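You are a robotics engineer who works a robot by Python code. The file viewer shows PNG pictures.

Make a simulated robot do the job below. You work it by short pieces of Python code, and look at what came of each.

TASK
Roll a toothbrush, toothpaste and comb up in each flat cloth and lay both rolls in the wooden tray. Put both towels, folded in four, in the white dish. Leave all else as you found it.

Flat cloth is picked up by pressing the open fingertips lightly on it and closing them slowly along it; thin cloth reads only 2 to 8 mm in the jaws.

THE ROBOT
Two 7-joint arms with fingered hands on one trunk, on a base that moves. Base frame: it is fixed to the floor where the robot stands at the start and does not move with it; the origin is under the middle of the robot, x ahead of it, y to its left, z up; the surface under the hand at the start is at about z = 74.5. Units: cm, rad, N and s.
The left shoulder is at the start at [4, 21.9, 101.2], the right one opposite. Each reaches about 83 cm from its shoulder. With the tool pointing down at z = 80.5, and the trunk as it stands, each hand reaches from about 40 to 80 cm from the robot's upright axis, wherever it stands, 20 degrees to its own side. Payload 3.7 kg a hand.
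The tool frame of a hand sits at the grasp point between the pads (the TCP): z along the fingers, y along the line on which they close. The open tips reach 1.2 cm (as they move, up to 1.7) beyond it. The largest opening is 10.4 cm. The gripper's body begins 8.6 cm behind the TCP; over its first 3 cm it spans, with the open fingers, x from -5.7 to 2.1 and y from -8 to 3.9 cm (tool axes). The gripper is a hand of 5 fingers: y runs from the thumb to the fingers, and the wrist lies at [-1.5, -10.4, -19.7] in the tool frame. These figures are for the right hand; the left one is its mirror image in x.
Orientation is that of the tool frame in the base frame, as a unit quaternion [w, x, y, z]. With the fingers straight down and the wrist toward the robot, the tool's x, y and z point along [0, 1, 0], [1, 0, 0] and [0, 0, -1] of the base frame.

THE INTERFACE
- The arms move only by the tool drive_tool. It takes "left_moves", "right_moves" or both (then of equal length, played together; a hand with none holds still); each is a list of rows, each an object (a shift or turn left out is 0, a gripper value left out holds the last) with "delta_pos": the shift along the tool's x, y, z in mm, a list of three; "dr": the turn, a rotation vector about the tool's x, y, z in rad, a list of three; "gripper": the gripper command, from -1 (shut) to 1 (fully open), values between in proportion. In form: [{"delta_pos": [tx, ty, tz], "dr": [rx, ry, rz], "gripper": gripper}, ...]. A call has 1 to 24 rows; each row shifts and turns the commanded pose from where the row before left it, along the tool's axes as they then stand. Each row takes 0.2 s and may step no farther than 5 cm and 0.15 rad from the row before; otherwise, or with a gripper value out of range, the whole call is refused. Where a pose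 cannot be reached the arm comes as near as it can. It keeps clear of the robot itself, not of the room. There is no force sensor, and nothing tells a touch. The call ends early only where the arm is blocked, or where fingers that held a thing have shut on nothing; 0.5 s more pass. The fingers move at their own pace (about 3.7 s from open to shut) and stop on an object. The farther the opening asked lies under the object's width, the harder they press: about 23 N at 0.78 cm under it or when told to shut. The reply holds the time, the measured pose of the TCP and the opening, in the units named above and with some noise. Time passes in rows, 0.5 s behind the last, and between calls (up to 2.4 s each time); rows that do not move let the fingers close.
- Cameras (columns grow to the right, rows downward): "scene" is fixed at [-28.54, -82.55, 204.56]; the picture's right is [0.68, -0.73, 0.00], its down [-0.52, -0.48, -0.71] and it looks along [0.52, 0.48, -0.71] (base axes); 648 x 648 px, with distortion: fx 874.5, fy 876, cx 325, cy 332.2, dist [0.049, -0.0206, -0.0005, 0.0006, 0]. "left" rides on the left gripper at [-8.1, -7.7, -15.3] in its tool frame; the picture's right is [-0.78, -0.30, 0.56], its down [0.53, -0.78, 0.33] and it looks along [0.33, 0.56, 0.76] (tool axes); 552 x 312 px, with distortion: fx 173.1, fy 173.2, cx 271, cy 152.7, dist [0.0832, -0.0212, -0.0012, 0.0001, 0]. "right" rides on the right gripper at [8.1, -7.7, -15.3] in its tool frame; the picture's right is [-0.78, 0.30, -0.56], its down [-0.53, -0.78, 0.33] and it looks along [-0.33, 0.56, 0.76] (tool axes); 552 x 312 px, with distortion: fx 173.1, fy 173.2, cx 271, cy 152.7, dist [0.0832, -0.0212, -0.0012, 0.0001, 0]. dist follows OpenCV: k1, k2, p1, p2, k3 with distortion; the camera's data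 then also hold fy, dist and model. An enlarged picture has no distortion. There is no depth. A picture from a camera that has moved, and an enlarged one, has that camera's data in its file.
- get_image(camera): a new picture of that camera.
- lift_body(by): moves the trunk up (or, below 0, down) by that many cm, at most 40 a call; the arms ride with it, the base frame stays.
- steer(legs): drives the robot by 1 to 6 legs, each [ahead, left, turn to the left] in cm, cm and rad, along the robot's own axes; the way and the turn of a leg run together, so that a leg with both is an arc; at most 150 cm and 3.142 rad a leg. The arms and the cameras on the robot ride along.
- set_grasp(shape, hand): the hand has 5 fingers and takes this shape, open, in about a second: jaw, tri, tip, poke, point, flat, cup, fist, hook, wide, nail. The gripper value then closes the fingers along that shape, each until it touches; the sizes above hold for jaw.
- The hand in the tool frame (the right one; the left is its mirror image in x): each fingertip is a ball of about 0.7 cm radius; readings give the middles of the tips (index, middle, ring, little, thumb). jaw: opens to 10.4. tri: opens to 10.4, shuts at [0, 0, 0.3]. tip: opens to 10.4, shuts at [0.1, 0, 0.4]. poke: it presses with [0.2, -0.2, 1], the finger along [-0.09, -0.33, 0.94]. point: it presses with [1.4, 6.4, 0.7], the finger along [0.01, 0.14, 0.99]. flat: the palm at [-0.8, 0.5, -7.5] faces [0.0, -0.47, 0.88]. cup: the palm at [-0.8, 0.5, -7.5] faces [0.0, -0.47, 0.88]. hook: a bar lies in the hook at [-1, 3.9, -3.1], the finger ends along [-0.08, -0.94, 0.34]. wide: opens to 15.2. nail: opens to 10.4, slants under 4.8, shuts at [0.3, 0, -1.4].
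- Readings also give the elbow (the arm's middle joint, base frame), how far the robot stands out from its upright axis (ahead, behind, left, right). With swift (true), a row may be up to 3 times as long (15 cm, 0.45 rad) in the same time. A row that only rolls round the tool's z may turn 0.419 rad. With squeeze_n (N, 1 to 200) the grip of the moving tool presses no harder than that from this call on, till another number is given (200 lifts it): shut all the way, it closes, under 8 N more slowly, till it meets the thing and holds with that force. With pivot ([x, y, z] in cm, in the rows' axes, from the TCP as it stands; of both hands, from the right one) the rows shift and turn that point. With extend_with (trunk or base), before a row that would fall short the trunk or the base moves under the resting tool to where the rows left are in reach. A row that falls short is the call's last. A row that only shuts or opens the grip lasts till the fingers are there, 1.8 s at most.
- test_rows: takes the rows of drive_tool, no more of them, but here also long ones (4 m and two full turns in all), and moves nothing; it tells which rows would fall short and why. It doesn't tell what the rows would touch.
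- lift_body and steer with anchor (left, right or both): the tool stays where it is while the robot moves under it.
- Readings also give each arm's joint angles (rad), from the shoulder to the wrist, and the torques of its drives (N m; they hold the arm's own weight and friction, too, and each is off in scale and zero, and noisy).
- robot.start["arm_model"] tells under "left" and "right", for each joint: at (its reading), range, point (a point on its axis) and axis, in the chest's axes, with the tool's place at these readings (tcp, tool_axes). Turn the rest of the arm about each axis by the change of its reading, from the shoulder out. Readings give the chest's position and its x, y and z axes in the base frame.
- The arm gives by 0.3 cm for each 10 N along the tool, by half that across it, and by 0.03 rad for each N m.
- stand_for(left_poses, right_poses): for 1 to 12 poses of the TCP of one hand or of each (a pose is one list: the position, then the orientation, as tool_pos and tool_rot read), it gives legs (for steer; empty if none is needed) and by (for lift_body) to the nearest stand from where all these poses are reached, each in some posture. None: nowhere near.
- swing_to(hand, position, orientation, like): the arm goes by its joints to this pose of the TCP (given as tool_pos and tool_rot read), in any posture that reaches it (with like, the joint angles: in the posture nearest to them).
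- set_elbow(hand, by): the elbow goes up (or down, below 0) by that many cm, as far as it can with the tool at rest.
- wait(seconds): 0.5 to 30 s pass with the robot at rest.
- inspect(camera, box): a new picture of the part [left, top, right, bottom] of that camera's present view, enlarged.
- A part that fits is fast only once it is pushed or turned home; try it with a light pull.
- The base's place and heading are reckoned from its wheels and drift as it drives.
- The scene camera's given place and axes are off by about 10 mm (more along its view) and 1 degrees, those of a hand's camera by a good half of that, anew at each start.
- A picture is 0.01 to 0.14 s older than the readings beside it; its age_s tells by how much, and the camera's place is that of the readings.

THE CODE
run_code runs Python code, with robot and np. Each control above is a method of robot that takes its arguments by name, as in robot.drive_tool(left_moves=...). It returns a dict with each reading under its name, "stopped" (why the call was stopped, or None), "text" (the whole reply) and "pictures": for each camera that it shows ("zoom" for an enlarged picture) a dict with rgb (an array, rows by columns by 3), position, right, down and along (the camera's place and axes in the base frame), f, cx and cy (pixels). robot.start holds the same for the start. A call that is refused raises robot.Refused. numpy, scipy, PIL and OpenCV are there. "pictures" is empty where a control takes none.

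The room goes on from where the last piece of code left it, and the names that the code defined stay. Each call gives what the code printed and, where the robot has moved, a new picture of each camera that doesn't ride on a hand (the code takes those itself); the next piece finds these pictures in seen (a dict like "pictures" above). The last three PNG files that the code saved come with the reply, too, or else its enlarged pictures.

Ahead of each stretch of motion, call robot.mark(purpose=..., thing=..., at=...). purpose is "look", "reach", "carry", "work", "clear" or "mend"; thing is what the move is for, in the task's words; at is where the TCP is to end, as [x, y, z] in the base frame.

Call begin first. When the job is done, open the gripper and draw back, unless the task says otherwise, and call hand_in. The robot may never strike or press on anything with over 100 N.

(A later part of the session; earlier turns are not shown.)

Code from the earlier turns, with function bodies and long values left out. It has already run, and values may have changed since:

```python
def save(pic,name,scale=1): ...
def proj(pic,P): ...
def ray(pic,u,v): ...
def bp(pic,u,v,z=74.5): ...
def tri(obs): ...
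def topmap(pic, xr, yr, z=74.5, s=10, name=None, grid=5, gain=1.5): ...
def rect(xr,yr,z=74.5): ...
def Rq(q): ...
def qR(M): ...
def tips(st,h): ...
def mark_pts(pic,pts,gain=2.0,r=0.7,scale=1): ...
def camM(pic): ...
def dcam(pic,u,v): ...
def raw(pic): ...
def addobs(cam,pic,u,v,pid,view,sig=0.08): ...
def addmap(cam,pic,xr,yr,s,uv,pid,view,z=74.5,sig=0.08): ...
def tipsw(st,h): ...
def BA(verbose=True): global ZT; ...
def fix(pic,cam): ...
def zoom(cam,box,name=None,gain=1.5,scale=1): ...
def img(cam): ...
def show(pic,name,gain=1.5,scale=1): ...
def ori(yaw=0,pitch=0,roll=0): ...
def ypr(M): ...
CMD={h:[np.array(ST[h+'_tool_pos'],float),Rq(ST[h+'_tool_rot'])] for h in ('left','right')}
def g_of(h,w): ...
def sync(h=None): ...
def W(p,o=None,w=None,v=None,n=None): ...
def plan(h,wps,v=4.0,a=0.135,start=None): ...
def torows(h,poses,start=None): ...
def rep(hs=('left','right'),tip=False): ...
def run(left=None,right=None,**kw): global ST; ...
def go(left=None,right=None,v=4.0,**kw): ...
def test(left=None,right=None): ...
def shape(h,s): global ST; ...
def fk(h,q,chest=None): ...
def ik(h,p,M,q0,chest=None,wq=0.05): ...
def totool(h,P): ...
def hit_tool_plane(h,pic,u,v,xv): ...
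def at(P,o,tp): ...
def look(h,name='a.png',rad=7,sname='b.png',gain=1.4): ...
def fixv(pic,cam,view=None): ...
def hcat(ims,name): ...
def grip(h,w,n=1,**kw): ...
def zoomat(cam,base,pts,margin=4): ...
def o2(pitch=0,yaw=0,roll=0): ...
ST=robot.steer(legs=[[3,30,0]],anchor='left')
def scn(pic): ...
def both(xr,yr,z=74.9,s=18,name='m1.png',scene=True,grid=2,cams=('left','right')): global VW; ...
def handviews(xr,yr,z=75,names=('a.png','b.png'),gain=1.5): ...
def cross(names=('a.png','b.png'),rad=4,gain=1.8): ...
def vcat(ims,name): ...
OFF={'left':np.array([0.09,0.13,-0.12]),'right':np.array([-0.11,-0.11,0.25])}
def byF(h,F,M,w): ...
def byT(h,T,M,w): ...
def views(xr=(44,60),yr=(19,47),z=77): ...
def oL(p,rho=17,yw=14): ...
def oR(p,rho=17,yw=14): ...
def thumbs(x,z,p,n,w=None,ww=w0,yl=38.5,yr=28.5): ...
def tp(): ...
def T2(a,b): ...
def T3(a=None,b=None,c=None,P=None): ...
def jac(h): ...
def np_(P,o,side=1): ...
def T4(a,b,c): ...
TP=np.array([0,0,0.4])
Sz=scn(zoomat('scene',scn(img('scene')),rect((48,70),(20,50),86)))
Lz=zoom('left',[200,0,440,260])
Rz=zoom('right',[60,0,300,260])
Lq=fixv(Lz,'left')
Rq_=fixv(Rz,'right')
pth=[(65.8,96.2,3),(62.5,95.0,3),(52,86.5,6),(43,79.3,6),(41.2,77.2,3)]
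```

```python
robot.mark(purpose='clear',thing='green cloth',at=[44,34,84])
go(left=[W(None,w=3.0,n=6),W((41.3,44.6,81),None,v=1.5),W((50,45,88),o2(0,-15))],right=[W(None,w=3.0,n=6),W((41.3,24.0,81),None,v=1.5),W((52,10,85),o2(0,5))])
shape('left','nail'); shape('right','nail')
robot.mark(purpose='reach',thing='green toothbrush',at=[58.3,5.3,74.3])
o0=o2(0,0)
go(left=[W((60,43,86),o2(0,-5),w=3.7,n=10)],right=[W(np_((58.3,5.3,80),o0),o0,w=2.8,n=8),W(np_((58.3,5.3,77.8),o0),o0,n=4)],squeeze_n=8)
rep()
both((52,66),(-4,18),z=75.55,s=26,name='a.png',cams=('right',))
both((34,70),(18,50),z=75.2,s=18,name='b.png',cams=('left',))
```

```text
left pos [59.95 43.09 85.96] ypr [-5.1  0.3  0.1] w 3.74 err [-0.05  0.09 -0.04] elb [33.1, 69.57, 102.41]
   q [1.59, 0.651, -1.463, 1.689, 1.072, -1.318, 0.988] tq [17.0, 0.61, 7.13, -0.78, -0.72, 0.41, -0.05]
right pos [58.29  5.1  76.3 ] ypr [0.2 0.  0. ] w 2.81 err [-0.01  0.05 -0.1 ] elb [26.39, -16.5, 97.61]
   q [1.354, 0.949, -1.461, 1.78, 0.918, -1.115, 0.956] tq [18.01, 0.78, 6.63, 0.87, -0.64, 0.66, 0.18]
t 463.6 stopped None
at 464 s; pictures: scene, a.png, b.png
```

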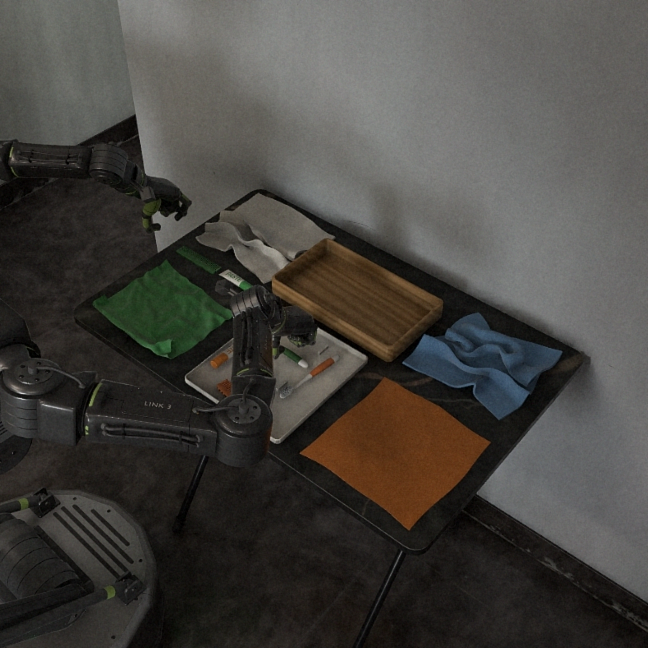

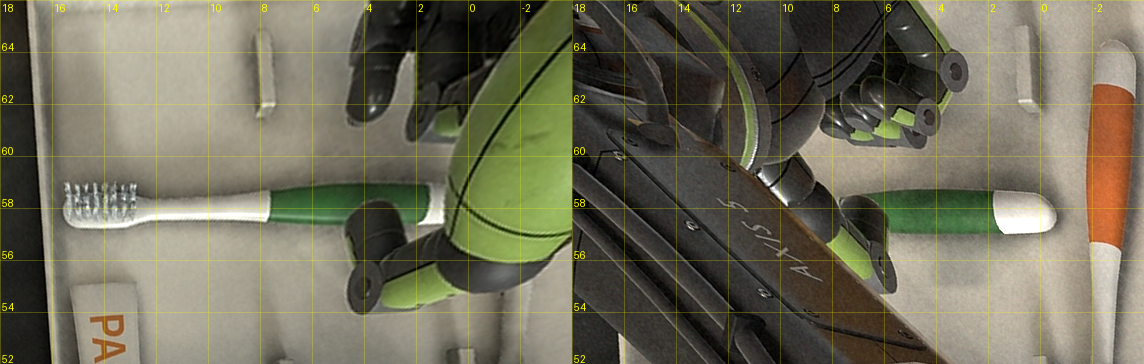

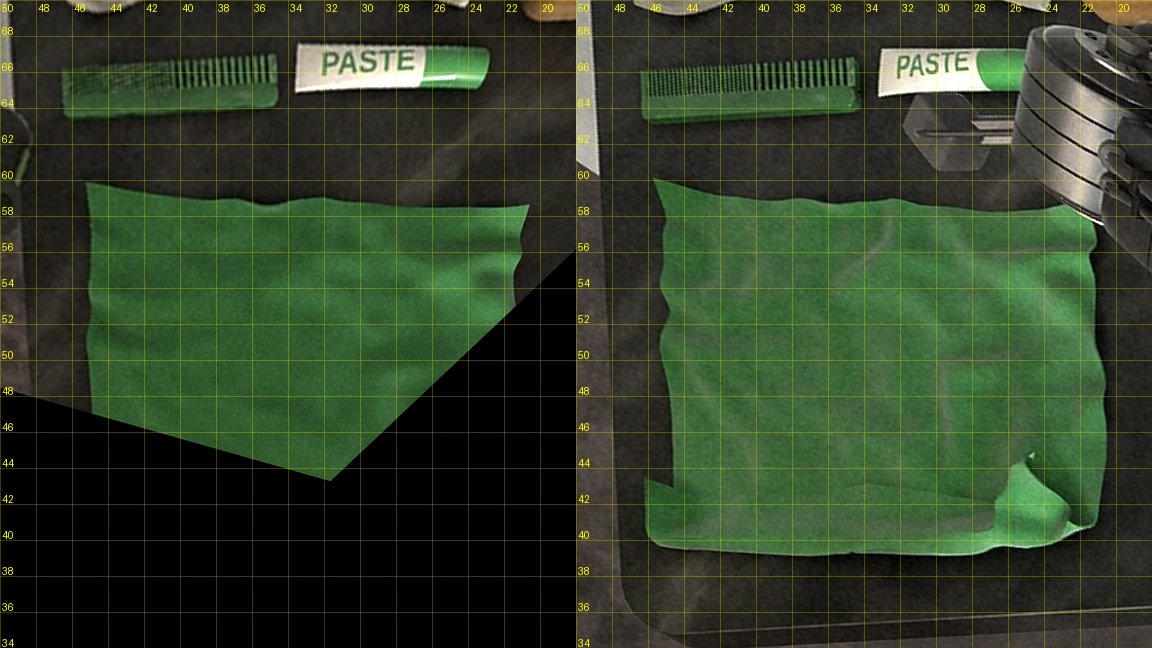

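```python
go(right=[W(np_((58.2,5.7,75.65),o0),o0,v=1.1)])
print(ST['right_tool_pos'],ST['right_joint torques'])
grip('right',0,n=2)
print('w',ST['right_grip_width'],ST['right_tool_pos'])
robot.mark(purpose='carry',thing='green toothbrush',at=[45,32.4,74.6])
ob=o2(8,0)
go(right=[W(np_((58.2,5.7,78.3),o0),o0,v=0.9),W(np_((52,19,81),o0),o0,v=3),W(np_((45.3,32.4,79),ob),ob,v=3),W(np_((45.3,32.4,77.0),ob),ob,v=1.5)])
rep(('right',),tip=True)
both((37,53),(20,48),z=76.6,s=22,name='a.png',cams=('right',))
show(img('right'),'b.png',1.6,2)
```

```text
[58.26, 5.48, 74.13] [17.77, 1.06, 6.65, 1.07, -0.55, 0.57, 0.21]
w 0.8 [58.18, 5.51, 74.2]
right pos [45.22 32.17 75.65] ypr [-0.1  8.4  0.1] w 0.76 err [0.11 0.02 0.04] elb [37.2, 1.22, 95.7]
   q [1.375, 0.281, -1.529, 1.916, 0.885, -1.641, 1.599] tq [20.12, -0.96, 6.25, 1.53, -0.55, 0.05, 0.14]
   tips [[0.3, 0.98, -1.35], [-0.89, -0.28, -5.87], [-2.48, -0.44, -6.57], [-3.67, -0.54, -6.97], [0.22, -1.42, -1.51]]
t 470.5 stopped None
at 471 s; pictures: scene, a.png, b.png
```

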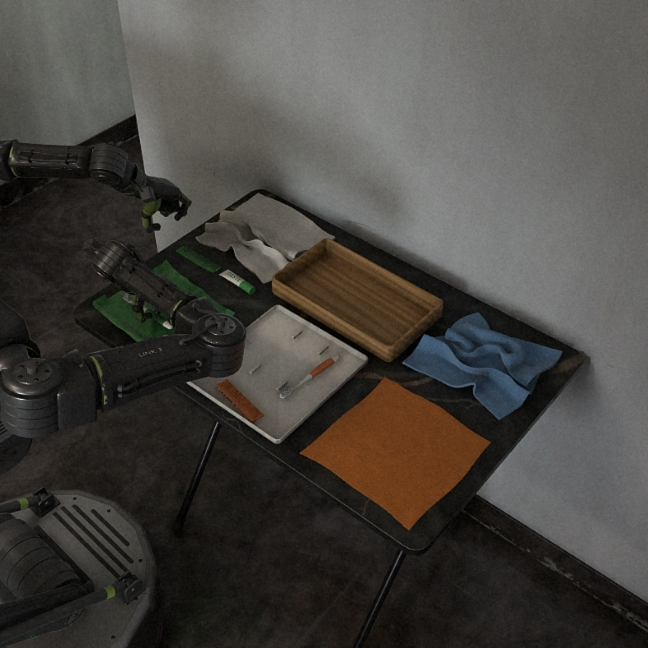

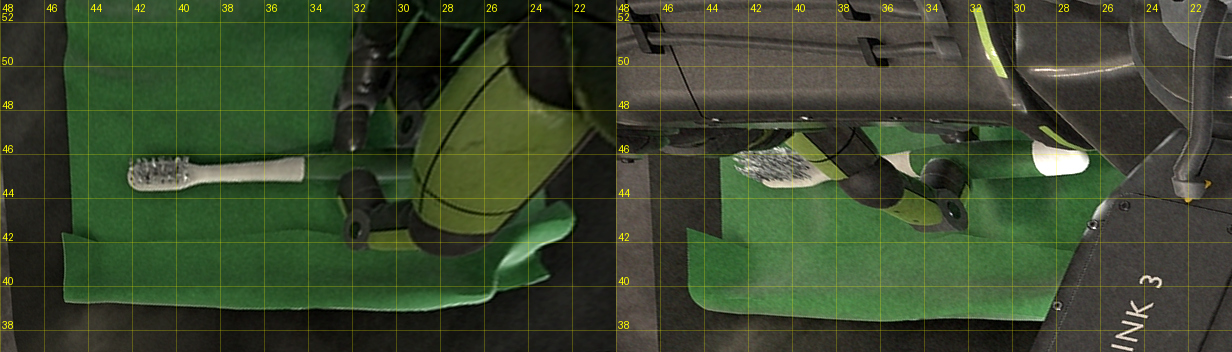

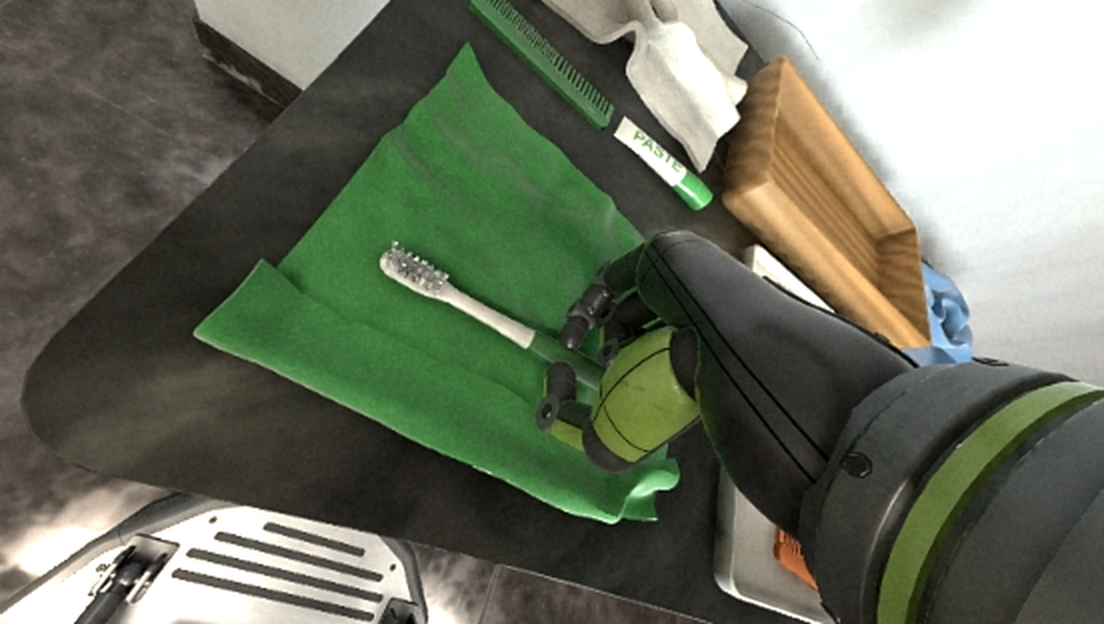

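```python
go(right=[W(np_((44.95,32.1,75.9),ob),ob,v=0.6)])
print(ST['right_tool_pos']-CMD['right'][0],ST['right_joint torques'])
robot.mark(purpose='reach',thing='green toothpaste',at=[66.2,26.1,74.1])
go(right=[W(None,w=2.3,n=4),W(np_((45.0,32,79.5),ob),ob,v=1.5),W(np_((58,28,82),o0),o0,w=3.3),W(np_((66.3,26.4,79.5),o0),o0,v=3),W(np_((66.3,26.4,78.2),o0),o0,v=1.5)],left=[W(None,n=4),W((60,47,86),o2(0,-25),n=6)])
rep()
both((58,72),(20,38),z=75.7,s=26,name='a.png',cams=('right','left'),scene=False)
show(scn(zoomat('scene',scn(img('scene')),rect((37,60),(20,47),75.5))),'c.png',2,1.3)
```

```text
[0.095 0.01  0.056] [19.06, -1.12, 6.09, 1.62, -0.62, 0.01, 0.13]
left pos [60.05 47.09 86.01] ypr [-25.   -0.1   0.2] w 3.74 err [0.05 0.09 0.01] elb [30.32, 73.2, 101.5]
   q [1.548, 0.794, -1.403, 1.649, 1.288, -1.133, 0.456] tq [16.25, -0.25, 7.15, -1.07, -0.42, 0.55, -0.03]
right pos [66.38 26.21 76.78] ypr [0.  0.1 0.1] w 3.31 err [ 0.08  0.06 -0.02] elb [37.48, 1.61, 97.19]
   q [1.419, 0.271, -1.485, 1.244, 0.862, -1.216, 1.075] tq [24.8, -0.59, 5.81, 1.41, -0.63, 0.45, 0.18]
t 476.0 stopped None
at 476 s; pictures: scene, a.png, c.png
```

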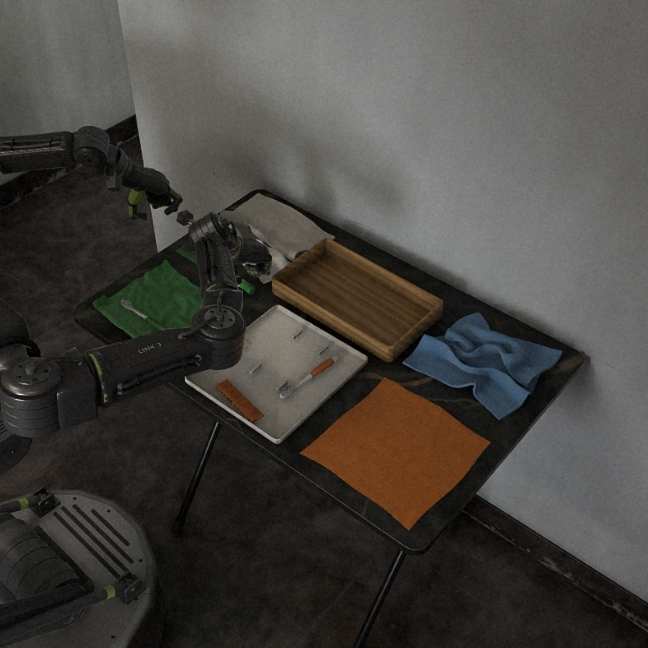

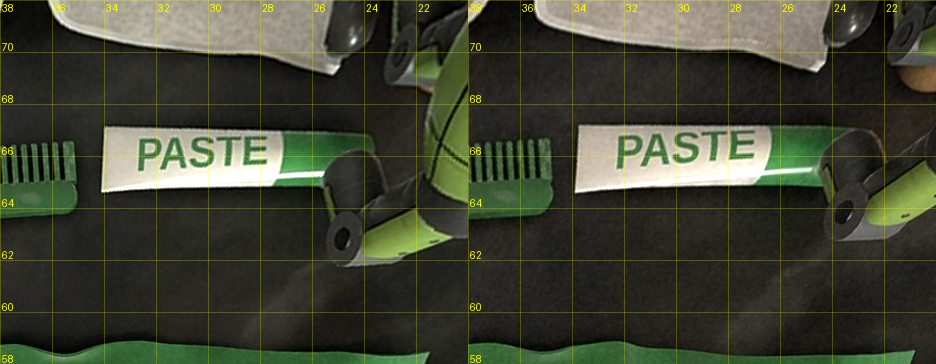

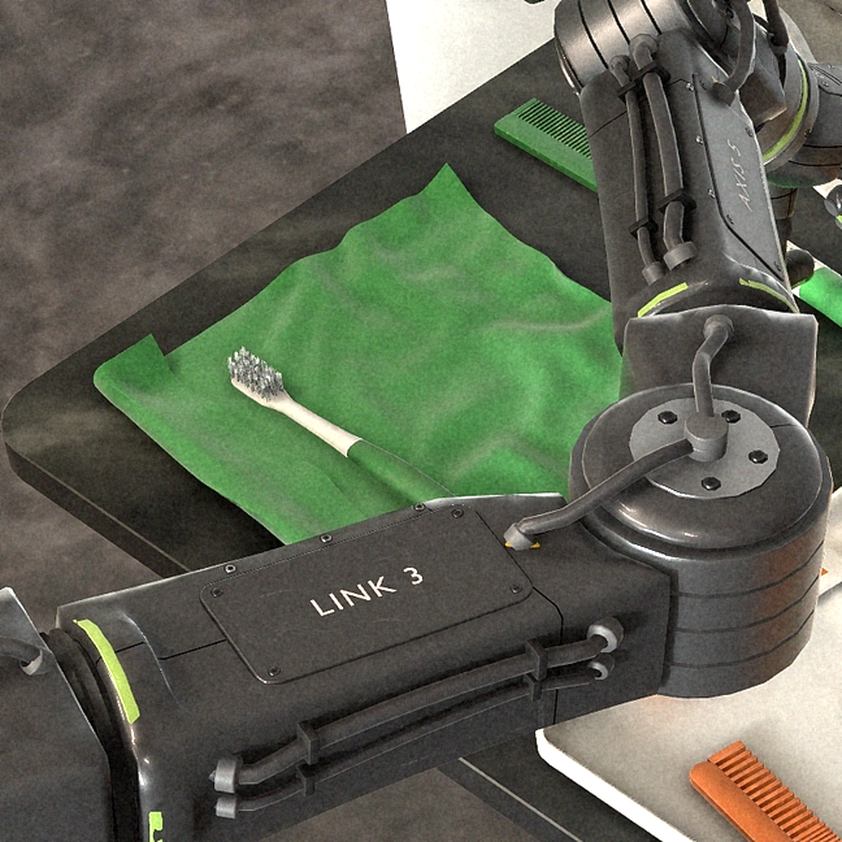

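```python
go(right=[W(np_((66.1,26.5,75.5),o0),o0,v=1.2)])
grip('right',0,n=2)
print('w',ST['right_grip_width'],ST['right_tool_pos'])
robot.mark(purpose='carry',thing='green toothpaste',at=[46.8,31.3,75.0])
opp=o2(12,0)
go(right=[W(np_((66.0,26.5,78),o0),o0,v=0.9),W(np_((56,29,80),o2(6,0)),o2(6,0),v=3),W(np_((47.1,31.4,78.6),opp),opp,v=2.5),W(np_((47.0,31.4,77.4),opp),opp,v=1.2)])
rep(('right',),tip=True)
both((39,53),(22,46),z=76.4,s=24,name='a.png',cams=('right',))
show(img('right'),'b.png',1.6,2)
```

```text
w 1.03 [66.17, 26.31, 74.18]
right pos [46.82 31.2  75.99] ypr [ 0.2 12.   0. ] w 1.18 err [ 0.11  0.05 -0.04] elb [37.09, 0.49, 96.09]
   q [1.382, 0.305, -1.496, 1.84, 0.963, -1.606, 1.497] tq [19.88, -0.48, 6.11, 1.68, -0.66, 0.14, 0.2]
   tips [[0.49, 1.0, -1.3], [-0.79, -0.14, -5.9], [-2.48, -0.38, -6.54], [-3.64, -0.58, -7.17], [0.2, -1.76, -1.47]]
t 482.1 stopped None
at 482 s; pictures: scene, a.png, b.png
```

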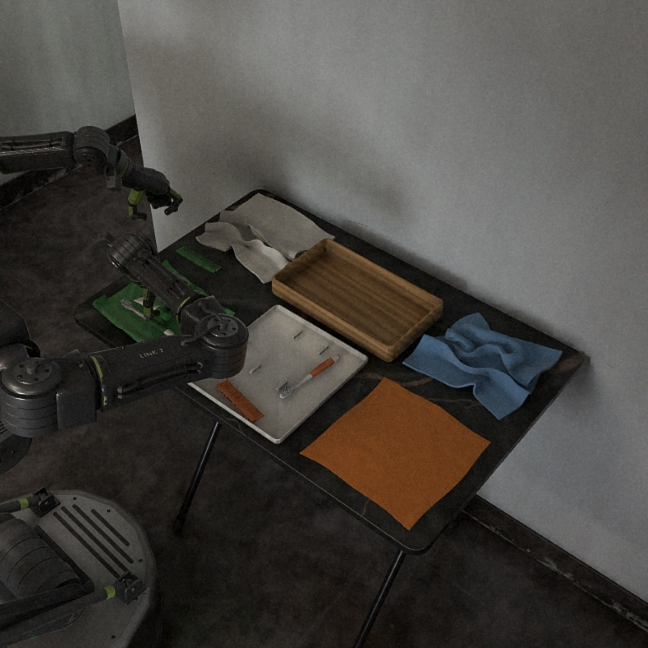

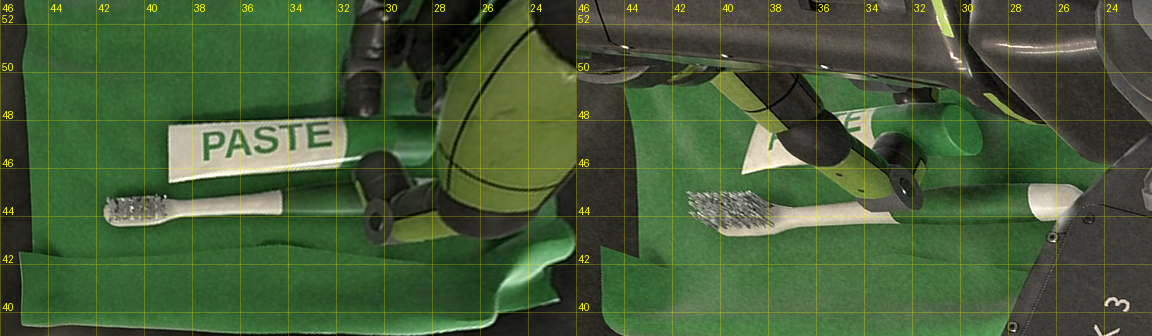

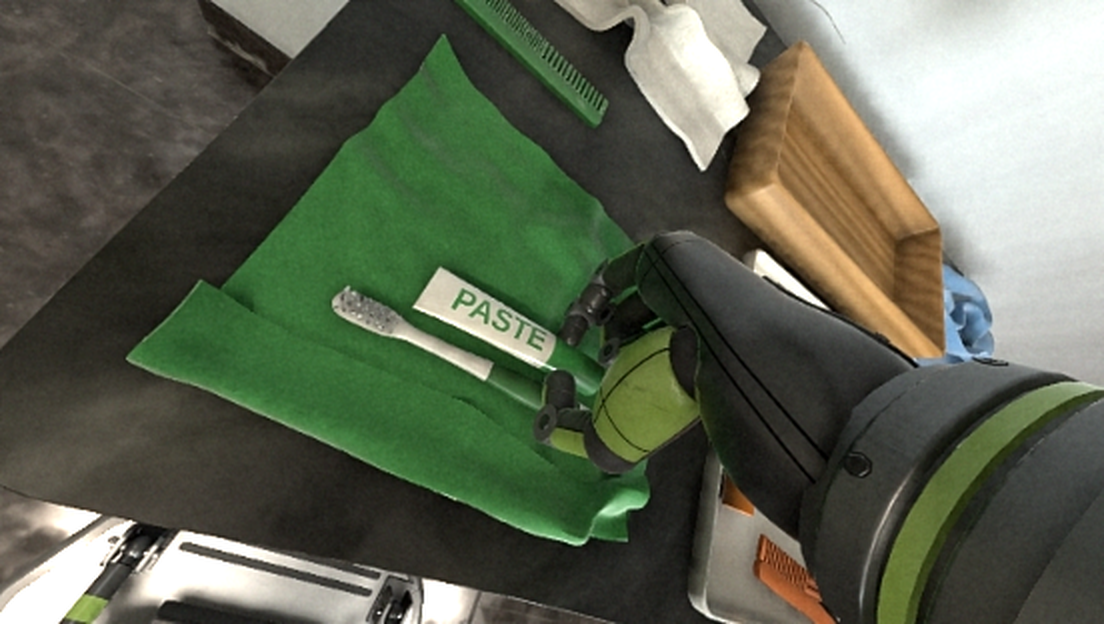

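```python
go(right=[W(np_((46.95,31.2,76.4),opp),opp,v=0.5)])
print(ST['right_tool_pos']-CMD['right'][0],ST['right_joint torques'])
oc=o2(0,2.5); Pc=np.array([64.8,40.75,0])
robot.mark(purpose='reach',thing='green comb',at=[64.8,41,74.3])
go(right=[W(None,w=2.7,n=4),W(np_((46.95,31.1,80),opp),opp,v=1.5),W((44,17,84),o2(0,20),v=3)],
   left=[W(None,n=7),W(np_(Pc+[0,0,81],oc,-1),oc,n=5),W(np_(Pc+[0,0,77.6],oc,-1),oc,v=1.5)])
rep()
both((58,72),(32,50),z=75.15,s=26,name='a.png',cams=('left',))
both((37,53),(20,48),z=75.8,s=20,name='b.png',cams=('right',))
```

```text
[ 0.101  0.05  -0.001] [19.9, -0.48, 5.99, 1.76, -0.67, -0.08, 0.22]
left pos [64.83 41.13 76.19] ypr [ 2.4 -0.1  0.1] w 3.74 err [ 0.04  0.13 -0.01] elb [35.5, 64.81, 97.78]
   q [1.433, 0.48, -1.541, 1.429, 0.878, -1.192, 1.119] tq [18.41, 0.39, 6.81, -0.17, -0.69, 0.33, -0.05]
right pos [44.08 17.   83.92] ypr [19.8  0.1  0.2] w 2.69 err [ 0.08  0.   -0.08] elb [27.31, -16.0, 99.5]
   q [1.442, 0.925, -1.342, 2.316, 1.044, -1.382, 1.054] tq [16.2, 0.0, 5.92, 0.1, -0.59, 0.51, 0.14]
t 488.0 stopped None
at 488 s; pictures: scene, a.png, b.png
```

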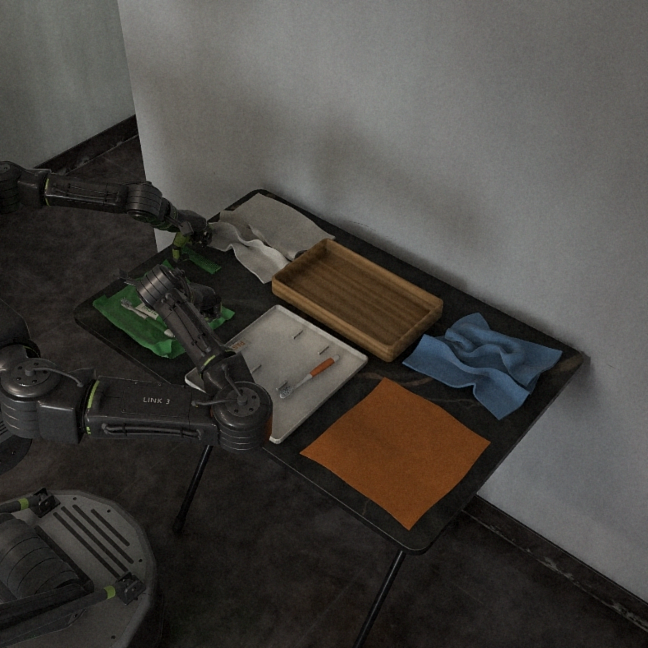

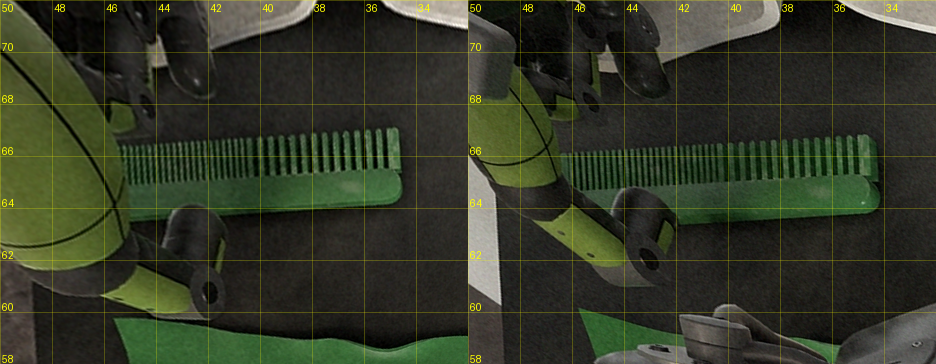

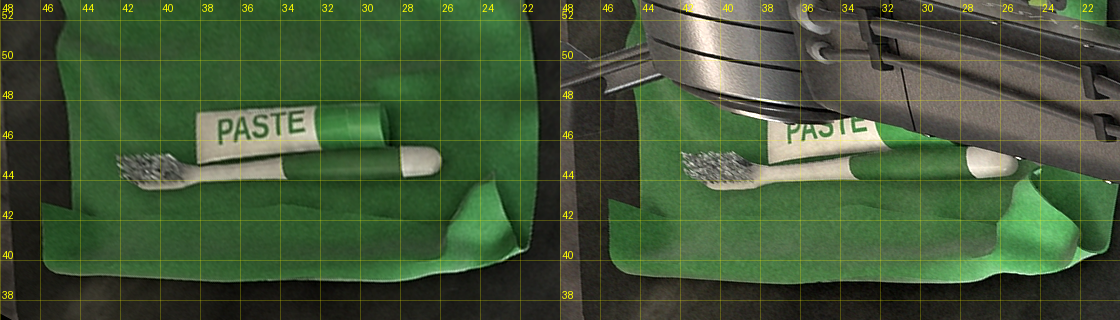

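```python
oc=o2(0,3.5); Pc=np.array([65.05,40.5,0])
go(left=[W(np_(Pc+[0,0,75.6],oc,-1),oc,v=0.8)],squeeze_n=5)
print(ST['left_tool_pos']-CMD['left'][0],ST['left_joint torques'])
grip('left',0,n=2)
print('w',ST['left_grip_width'],ST['left_tool_pos']-CMD['left'][0])
robot.mark(purpose='carry',thing='green comb',at=[45.7,32,76.4])
oc2=o2(-16,4)
go(left=[W(np_(Pc+[0,0,78.0],oc,-1),oc,v=0.8),W(np_((55,36,81),o2(-6,4),-1),o2(-6,4),v=2.5),W(np_((45.5,31.9,80.3),oc2,-1),oc2,v=2.5),W(np_((45.4,31.9,78.8),oc2,-1),oc2,v=1)])
rep(('left',),tip=True)
l,r,s=views((41,51),(24,42),77)
```

```text
[0.045 0.08  0.02 ] [18.78, 0.49, 6.42, -0.03, -0.71, 0.29, -0.03]
w 2.21 [0.025 0.08  0.13 ]
left pos [45.8  32.24 77.48] ypr [  4.  -16.   -0.8] w 2.17 err [0.03 0.09 0.03] elb [36.39, 61.61, 95.78]
   q [1.386, 0.372, -1.703, 2.208, 0.426, -1.805, 1.843] tq [13.84, 0.17, 5.59, -0.05, -1.08, -0.23, -0.01]
   tips [[-0.27, 1.78, -1.3], [0.93, -0.14, -5.69], [2.47, -0.5, -6.49], [3.69, -0.58, -7.04], [-0.21, -2.05, -1.39]]
t 494.1 stopped None
at 494 s; pictures: scene, a.png, b.png, c.png
```

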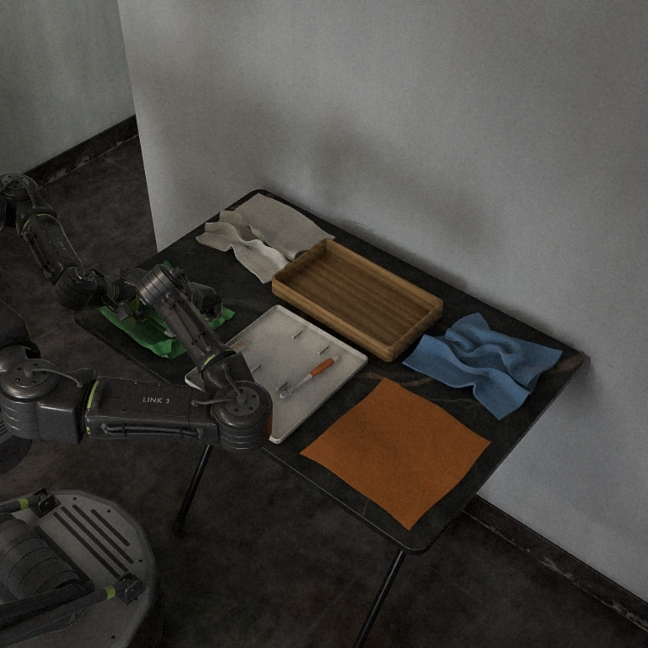

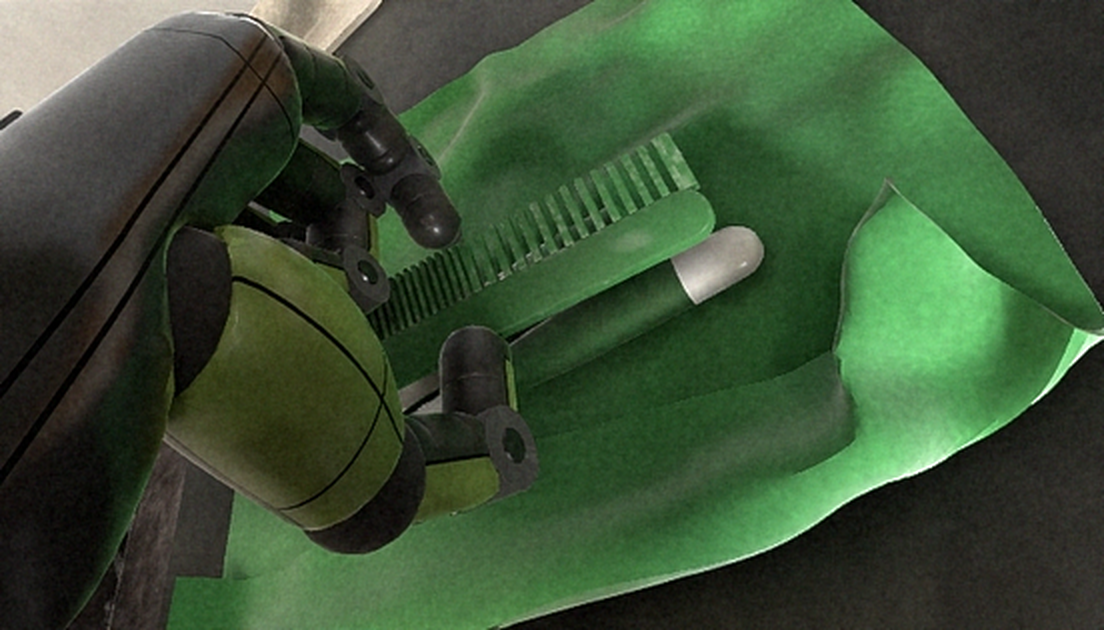

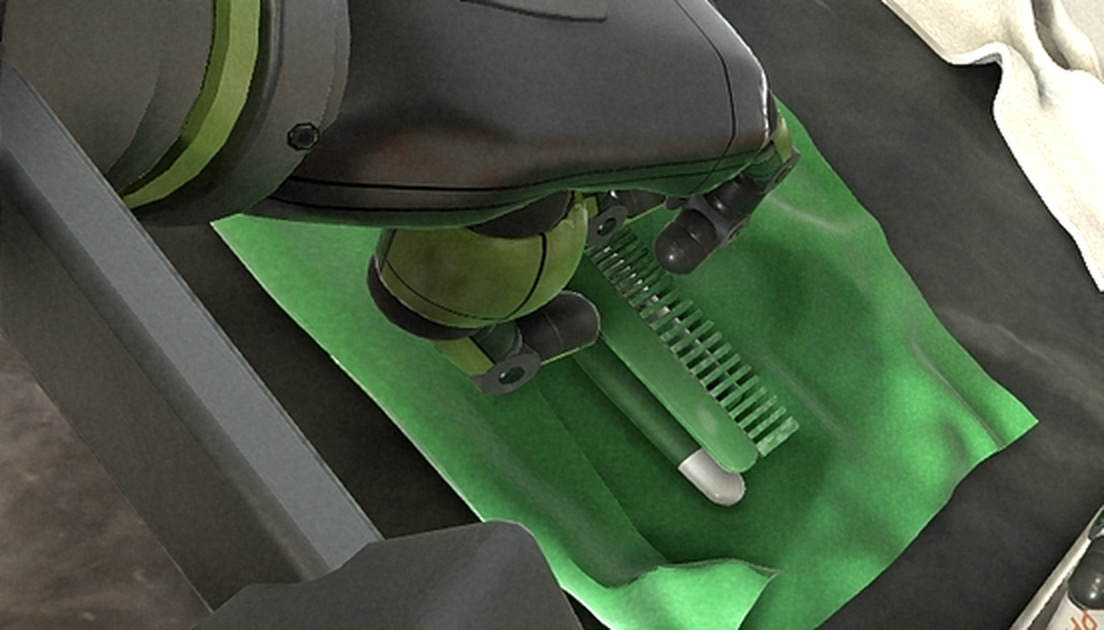

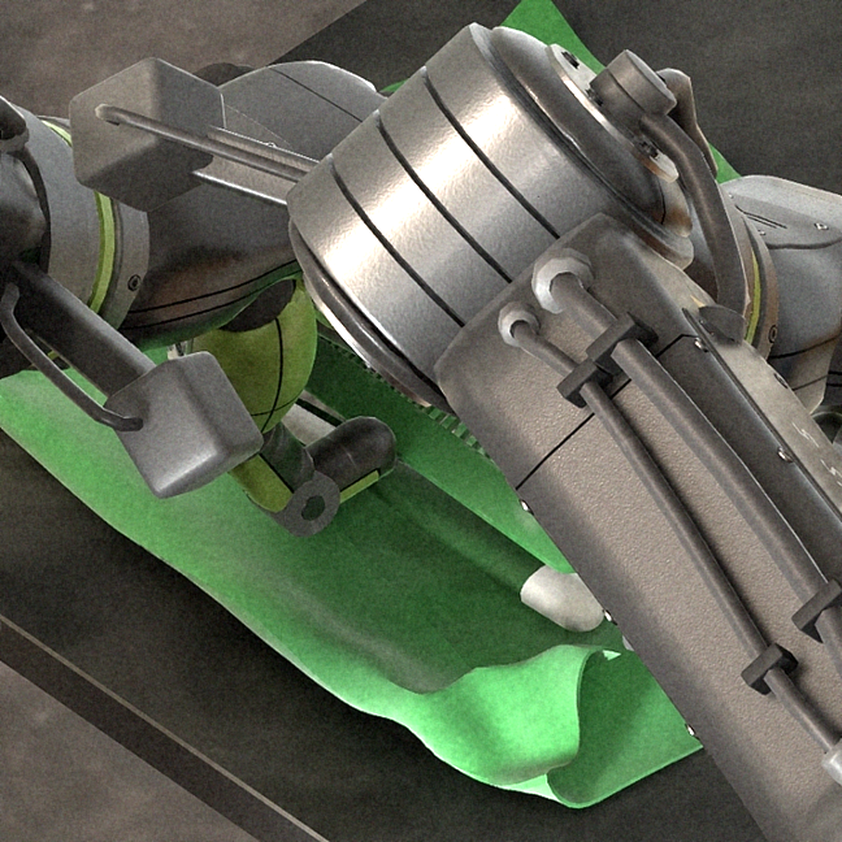

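```python
go(left=[W(np_((45.6,31.9,77.7),oc2,-1),oc2,v=0.4)])
print(ST['left_tool_pos']-CMD['left'][0],ST['left_joint torques'])
robot.mark(purpose='clear',thing='green comb',at=[43,45,83])
go(left=[W(None,w=3.5,n=4),W(np_((45.3,32,81),oc2,-1),oc2,v=1.5),W((43,45,83),o2(0,-15),v=3)])
shape('left','tri'); shape('right','tri')
rep()
l,r,s=views((38,50),(20,47),76.5)
L2,R2,s2=fixv(l,'left'),fixv(r,'right'),s
```

```text
[0.021 0.111 0.011] [13.92, 0.41, 5.74, 0.3, -1.02, -0.22, -0.07]
left pos [43.04 45.14 83.08] ypr [-15.2  -0.2   0.1] w 9.7 err [0.04 0.14 0.08] elb [25.4, 77.6, 101.3]
   q [1.541, 1.004, -1.491, 2.375, 1.007, -1.339, 1.161] tq [11.8, 0.49, 5.88, -1.02, -0.73, 0.27, -0.03]
right pos [44.11 17.03 83.97] ypr [19.8  0.1  0.2] w 9.61 err [ 0.11  0.03 -0.03] elb [27.29, -16.1, 99.8]
   q [1.457, 0.927, -1.36, 2.313, 1.045, -1.372, 1.058] tq [15.61, 0.27, 5.72, 0.39, -0.67, 0.52, 0.17]
t 500.8 stopped None
at 504 s; pictures: scene, a.png, b.png, c.png
```

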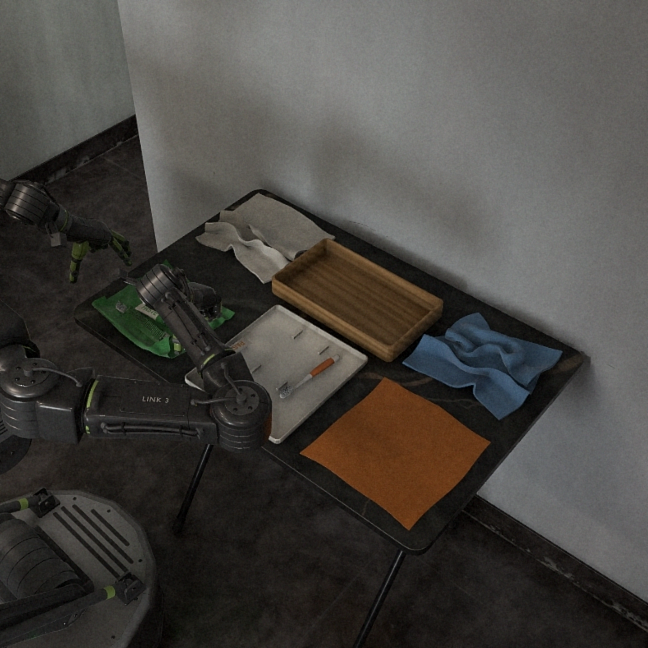

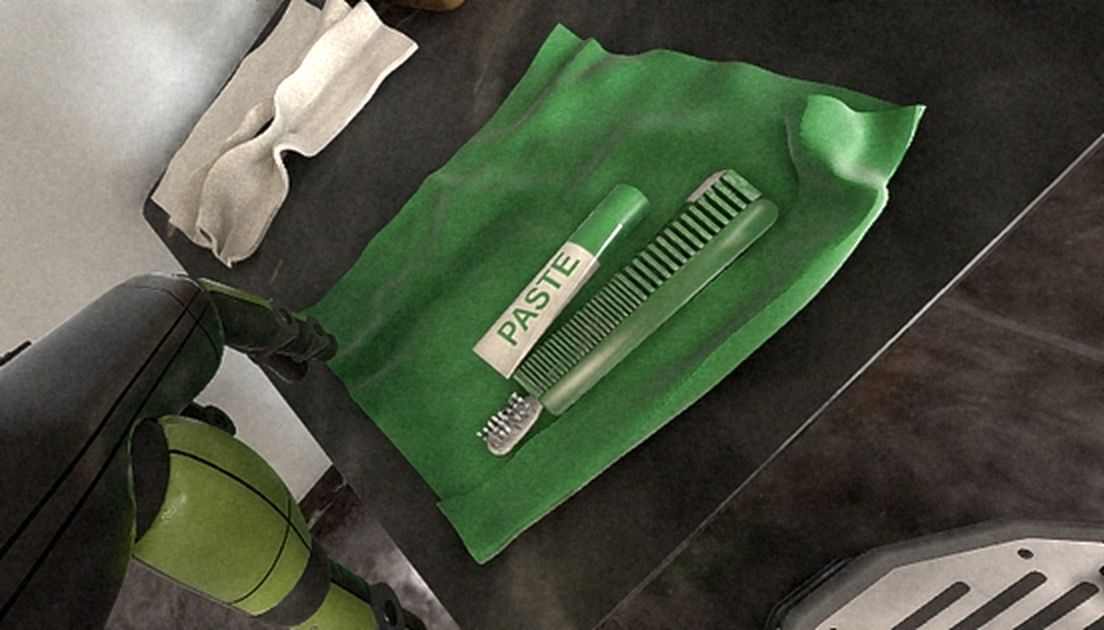

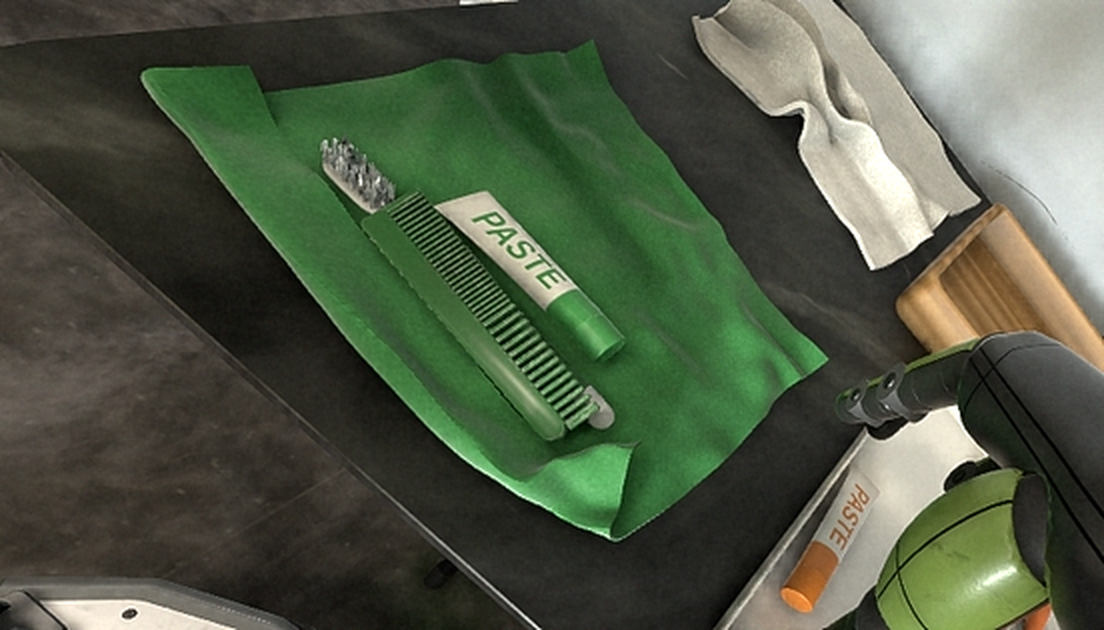

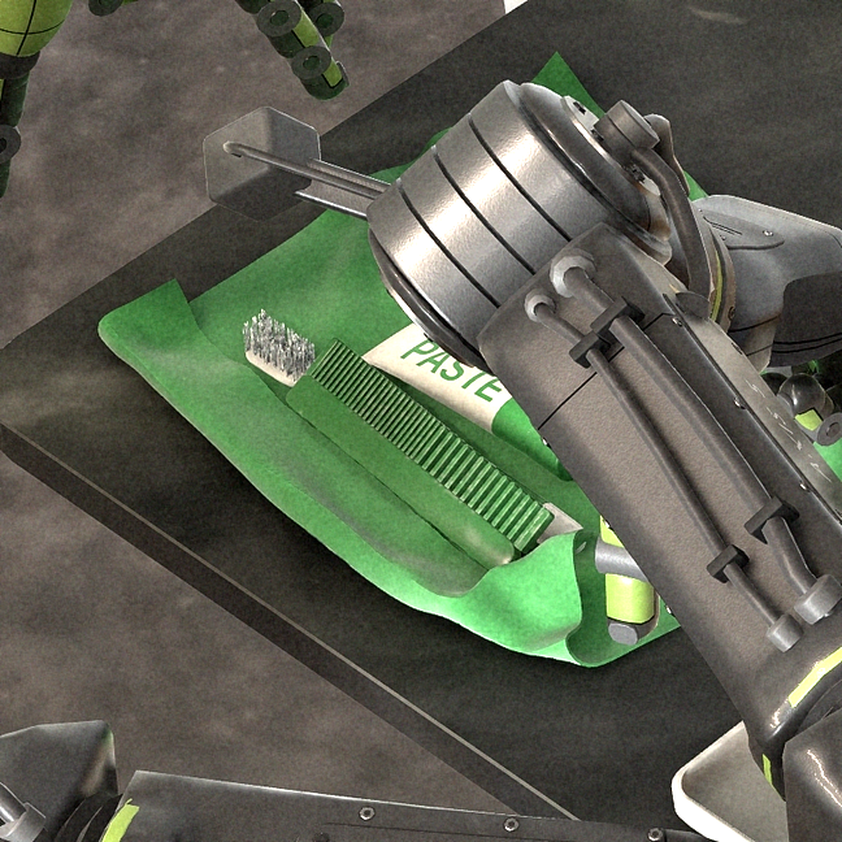

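```python
print('left corner',T3((437,505),(248,66),(177,279)),T3((437,505),None,(177,279)))
print('left fold',T3((480,563),(142,75),(99,325)))
print('right corner',T3((803,97),(640,441),(581,529)),T3((803,97),None,(581,529)))
print('right fold',T3((925,106),(614,541),(590,666)))
print('comb left spine',T3((553,415),(362,224),(287,402)),'left teeth',T3((513,377),(417,192),(337,339)))
print('comb right teeth',T3((735,170),(599,408),(552,517)))
both((36,54),(18,48),z=75.9,s=20,name='a.png')
l,r,s=views((39,46),(20,28),76.5); show(l,'b.png',1.8,2); show(r,'c.png',1.8,2)
L3,R3,s3=fixv(l,'left'),fixv(r,'right'),s
both((36,54),(18,48),z=75.9,s=20,name='a.png')
```

```text
left corner (array([42.47, 44.92, 76.3 ]), array([0.09, 0.17, 0.23])) (array([42.64, 45.02, 75.97]), array([0.13, 0.13]))
left fold (array([39.35, 45.06, 76.19]), array([0.09, 0.12, 0.17]))
right corner (array([43.32, 24.06, 77.97]), array([0.23, 0.29, 0.1 ])) (array([43.21, 23.95, 77.91]), array([0.09, 0.09]))
right fold (array([40.82, 21.37, 75.27]), array([0.16, 0.22, 0.2 ]))
comb left spine (array([42.04, 38.41, 75.11]), array([0.05, 0.16, 0.13])) left teeth (array([44.26, 38.33, 76.41]), array([0.09, 0.13, 0.17]))
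comb right teeth (array([43.78, 26.44, 76.49]), array([0.15, 0.19, 0.13]))
at 517 s; pictures: b.png, c.png, a.png
```

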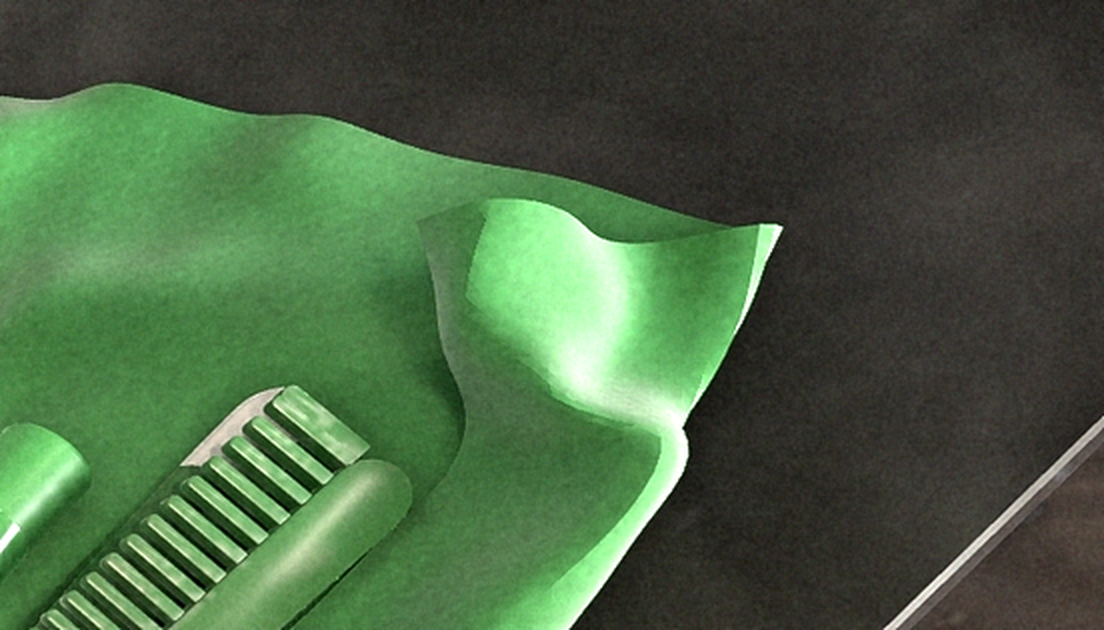

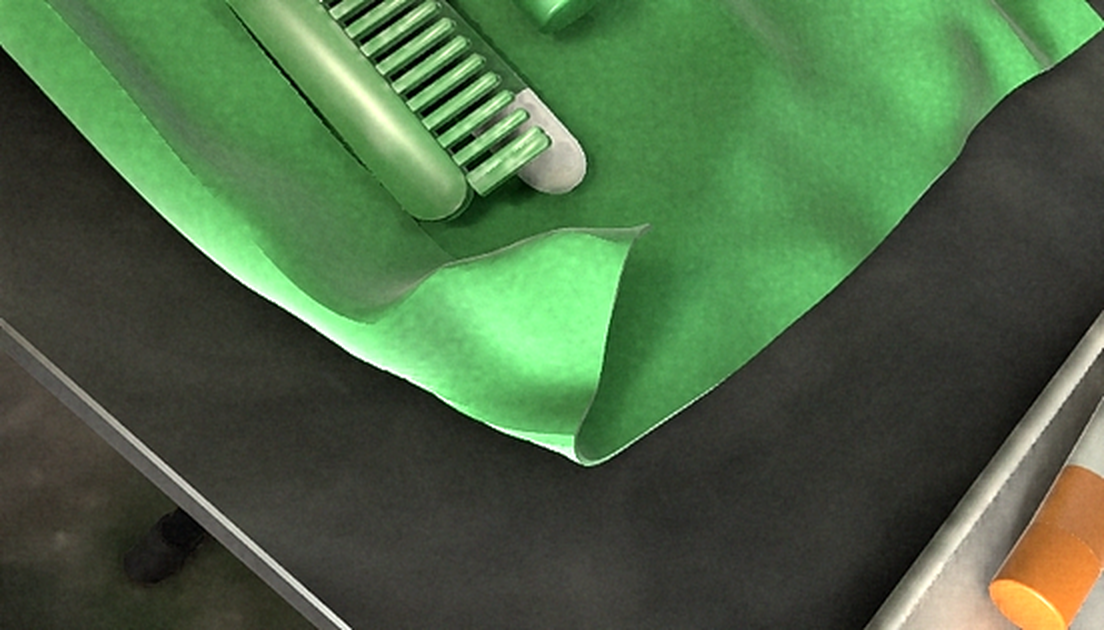

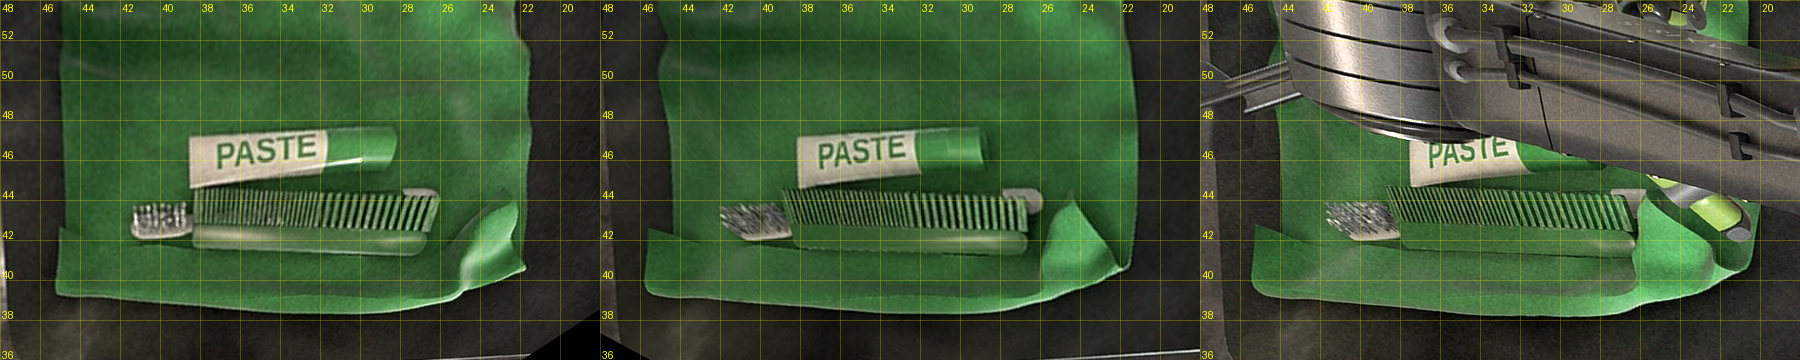

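```python
oLh=o2(10,-10); oRh=o2(0,12)
PL=np.array([41.8,44.3,76.25])-OFF['left']; PR=np.array([42.7,23.9,77.0])-OFF['right']
def tq(P,o): return np.array(P,float)-o@TP
robot.mark(purpose='reach',thing='green cloth',at=list(tq(PL,oLh)))
lw=[W(tq(PL+[0,0,4],oLh),oLh,w=2.7,n=12),W(tq(PL,oLh),oLh,v=1.2)]
rw=[W(tq(PR+[0,-0.5,5],oRh),oRh,w=4.2,n=12),W(tq(PR,oRh),oRh,v=1.5)]
test(left=lw,right=rw)
go(left=lw,right=rw,squeeze_n=8)
rep(); print(tips(ST,'left')+OFF['left']); print(tips(ST,'right')+OFF['right'])
a=zoomat('left',img('left'),rect((38,46),(41,47),76.3)); b=zoomat('right',img('right'),rect((38,47),(20,28),76.8)); show(a,'a.png',1.9,2); show(b,'b.png',1.9,2)
show(scn(zoomat('scene',scn(img('scene')),rect((38,46),(40,48),76))),'c.png',2.2,1.3)
```

```text
every row is in reach
left fingertips at the last pose, as now bent (base frame): [[47.2, 42.4, 75.5], [47.6, 44.1, 75.4], [42.5, 46.9, 82.2], [42.7, 48.0, 82.9], [36.1, 45.3, 77.6]]
right fingertips at the last pose, as now bent (base frame): [[48.2, 26.1, 76.7], [48.8, 24.4, 76.7], [42.7, 21.4, 82.6], [42.7, 20.3, 83.2], [37.1, 22.9, 76.9]]
left pos [41.77 44.39 76.79] ypr [-10.3  10.   -1.6] w 2.87 err [-0.01  0.22  0.03] elb [27.38, 75.91, 99.19]
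   q [1.454, 0.916, -1.578, 2.285, 1.012, -1.354, 1.253] tq [12.66, 1.04, 6.02, -0.23, -0.57, 0.2, -0.04]
right pos [42.91 24.07 77.16] ypr [12.   0.1  0.2] w 4.16 err [0.1  0.06 0.01] elb [32.91, -9.01, 95.79]
   q [1.347, 0.632, -1.522, 2.278, 0.742, -1.525, 1.426] tq [16.88, 0.36, 5.64, 1.93, -0.8, 0.22, 0.14]
t 522.4 stopped None
[[43.554 43.285 75.917]
 [43.97  44.958 75.901]
 [42.616 47.103 82.082]
 [42.802 48.278 82.796]
 [39.72  44.902 76.778]]
[[45.354 25.405 77.036]
 [45.698 23.597 77.   ]
 [42.623 21.451 83.054]
 [42.661 20.22  83.541]
 [39.945 23.343 77.067]]
at 522 s; pictures: scene, a.png, b.png, c.png
```

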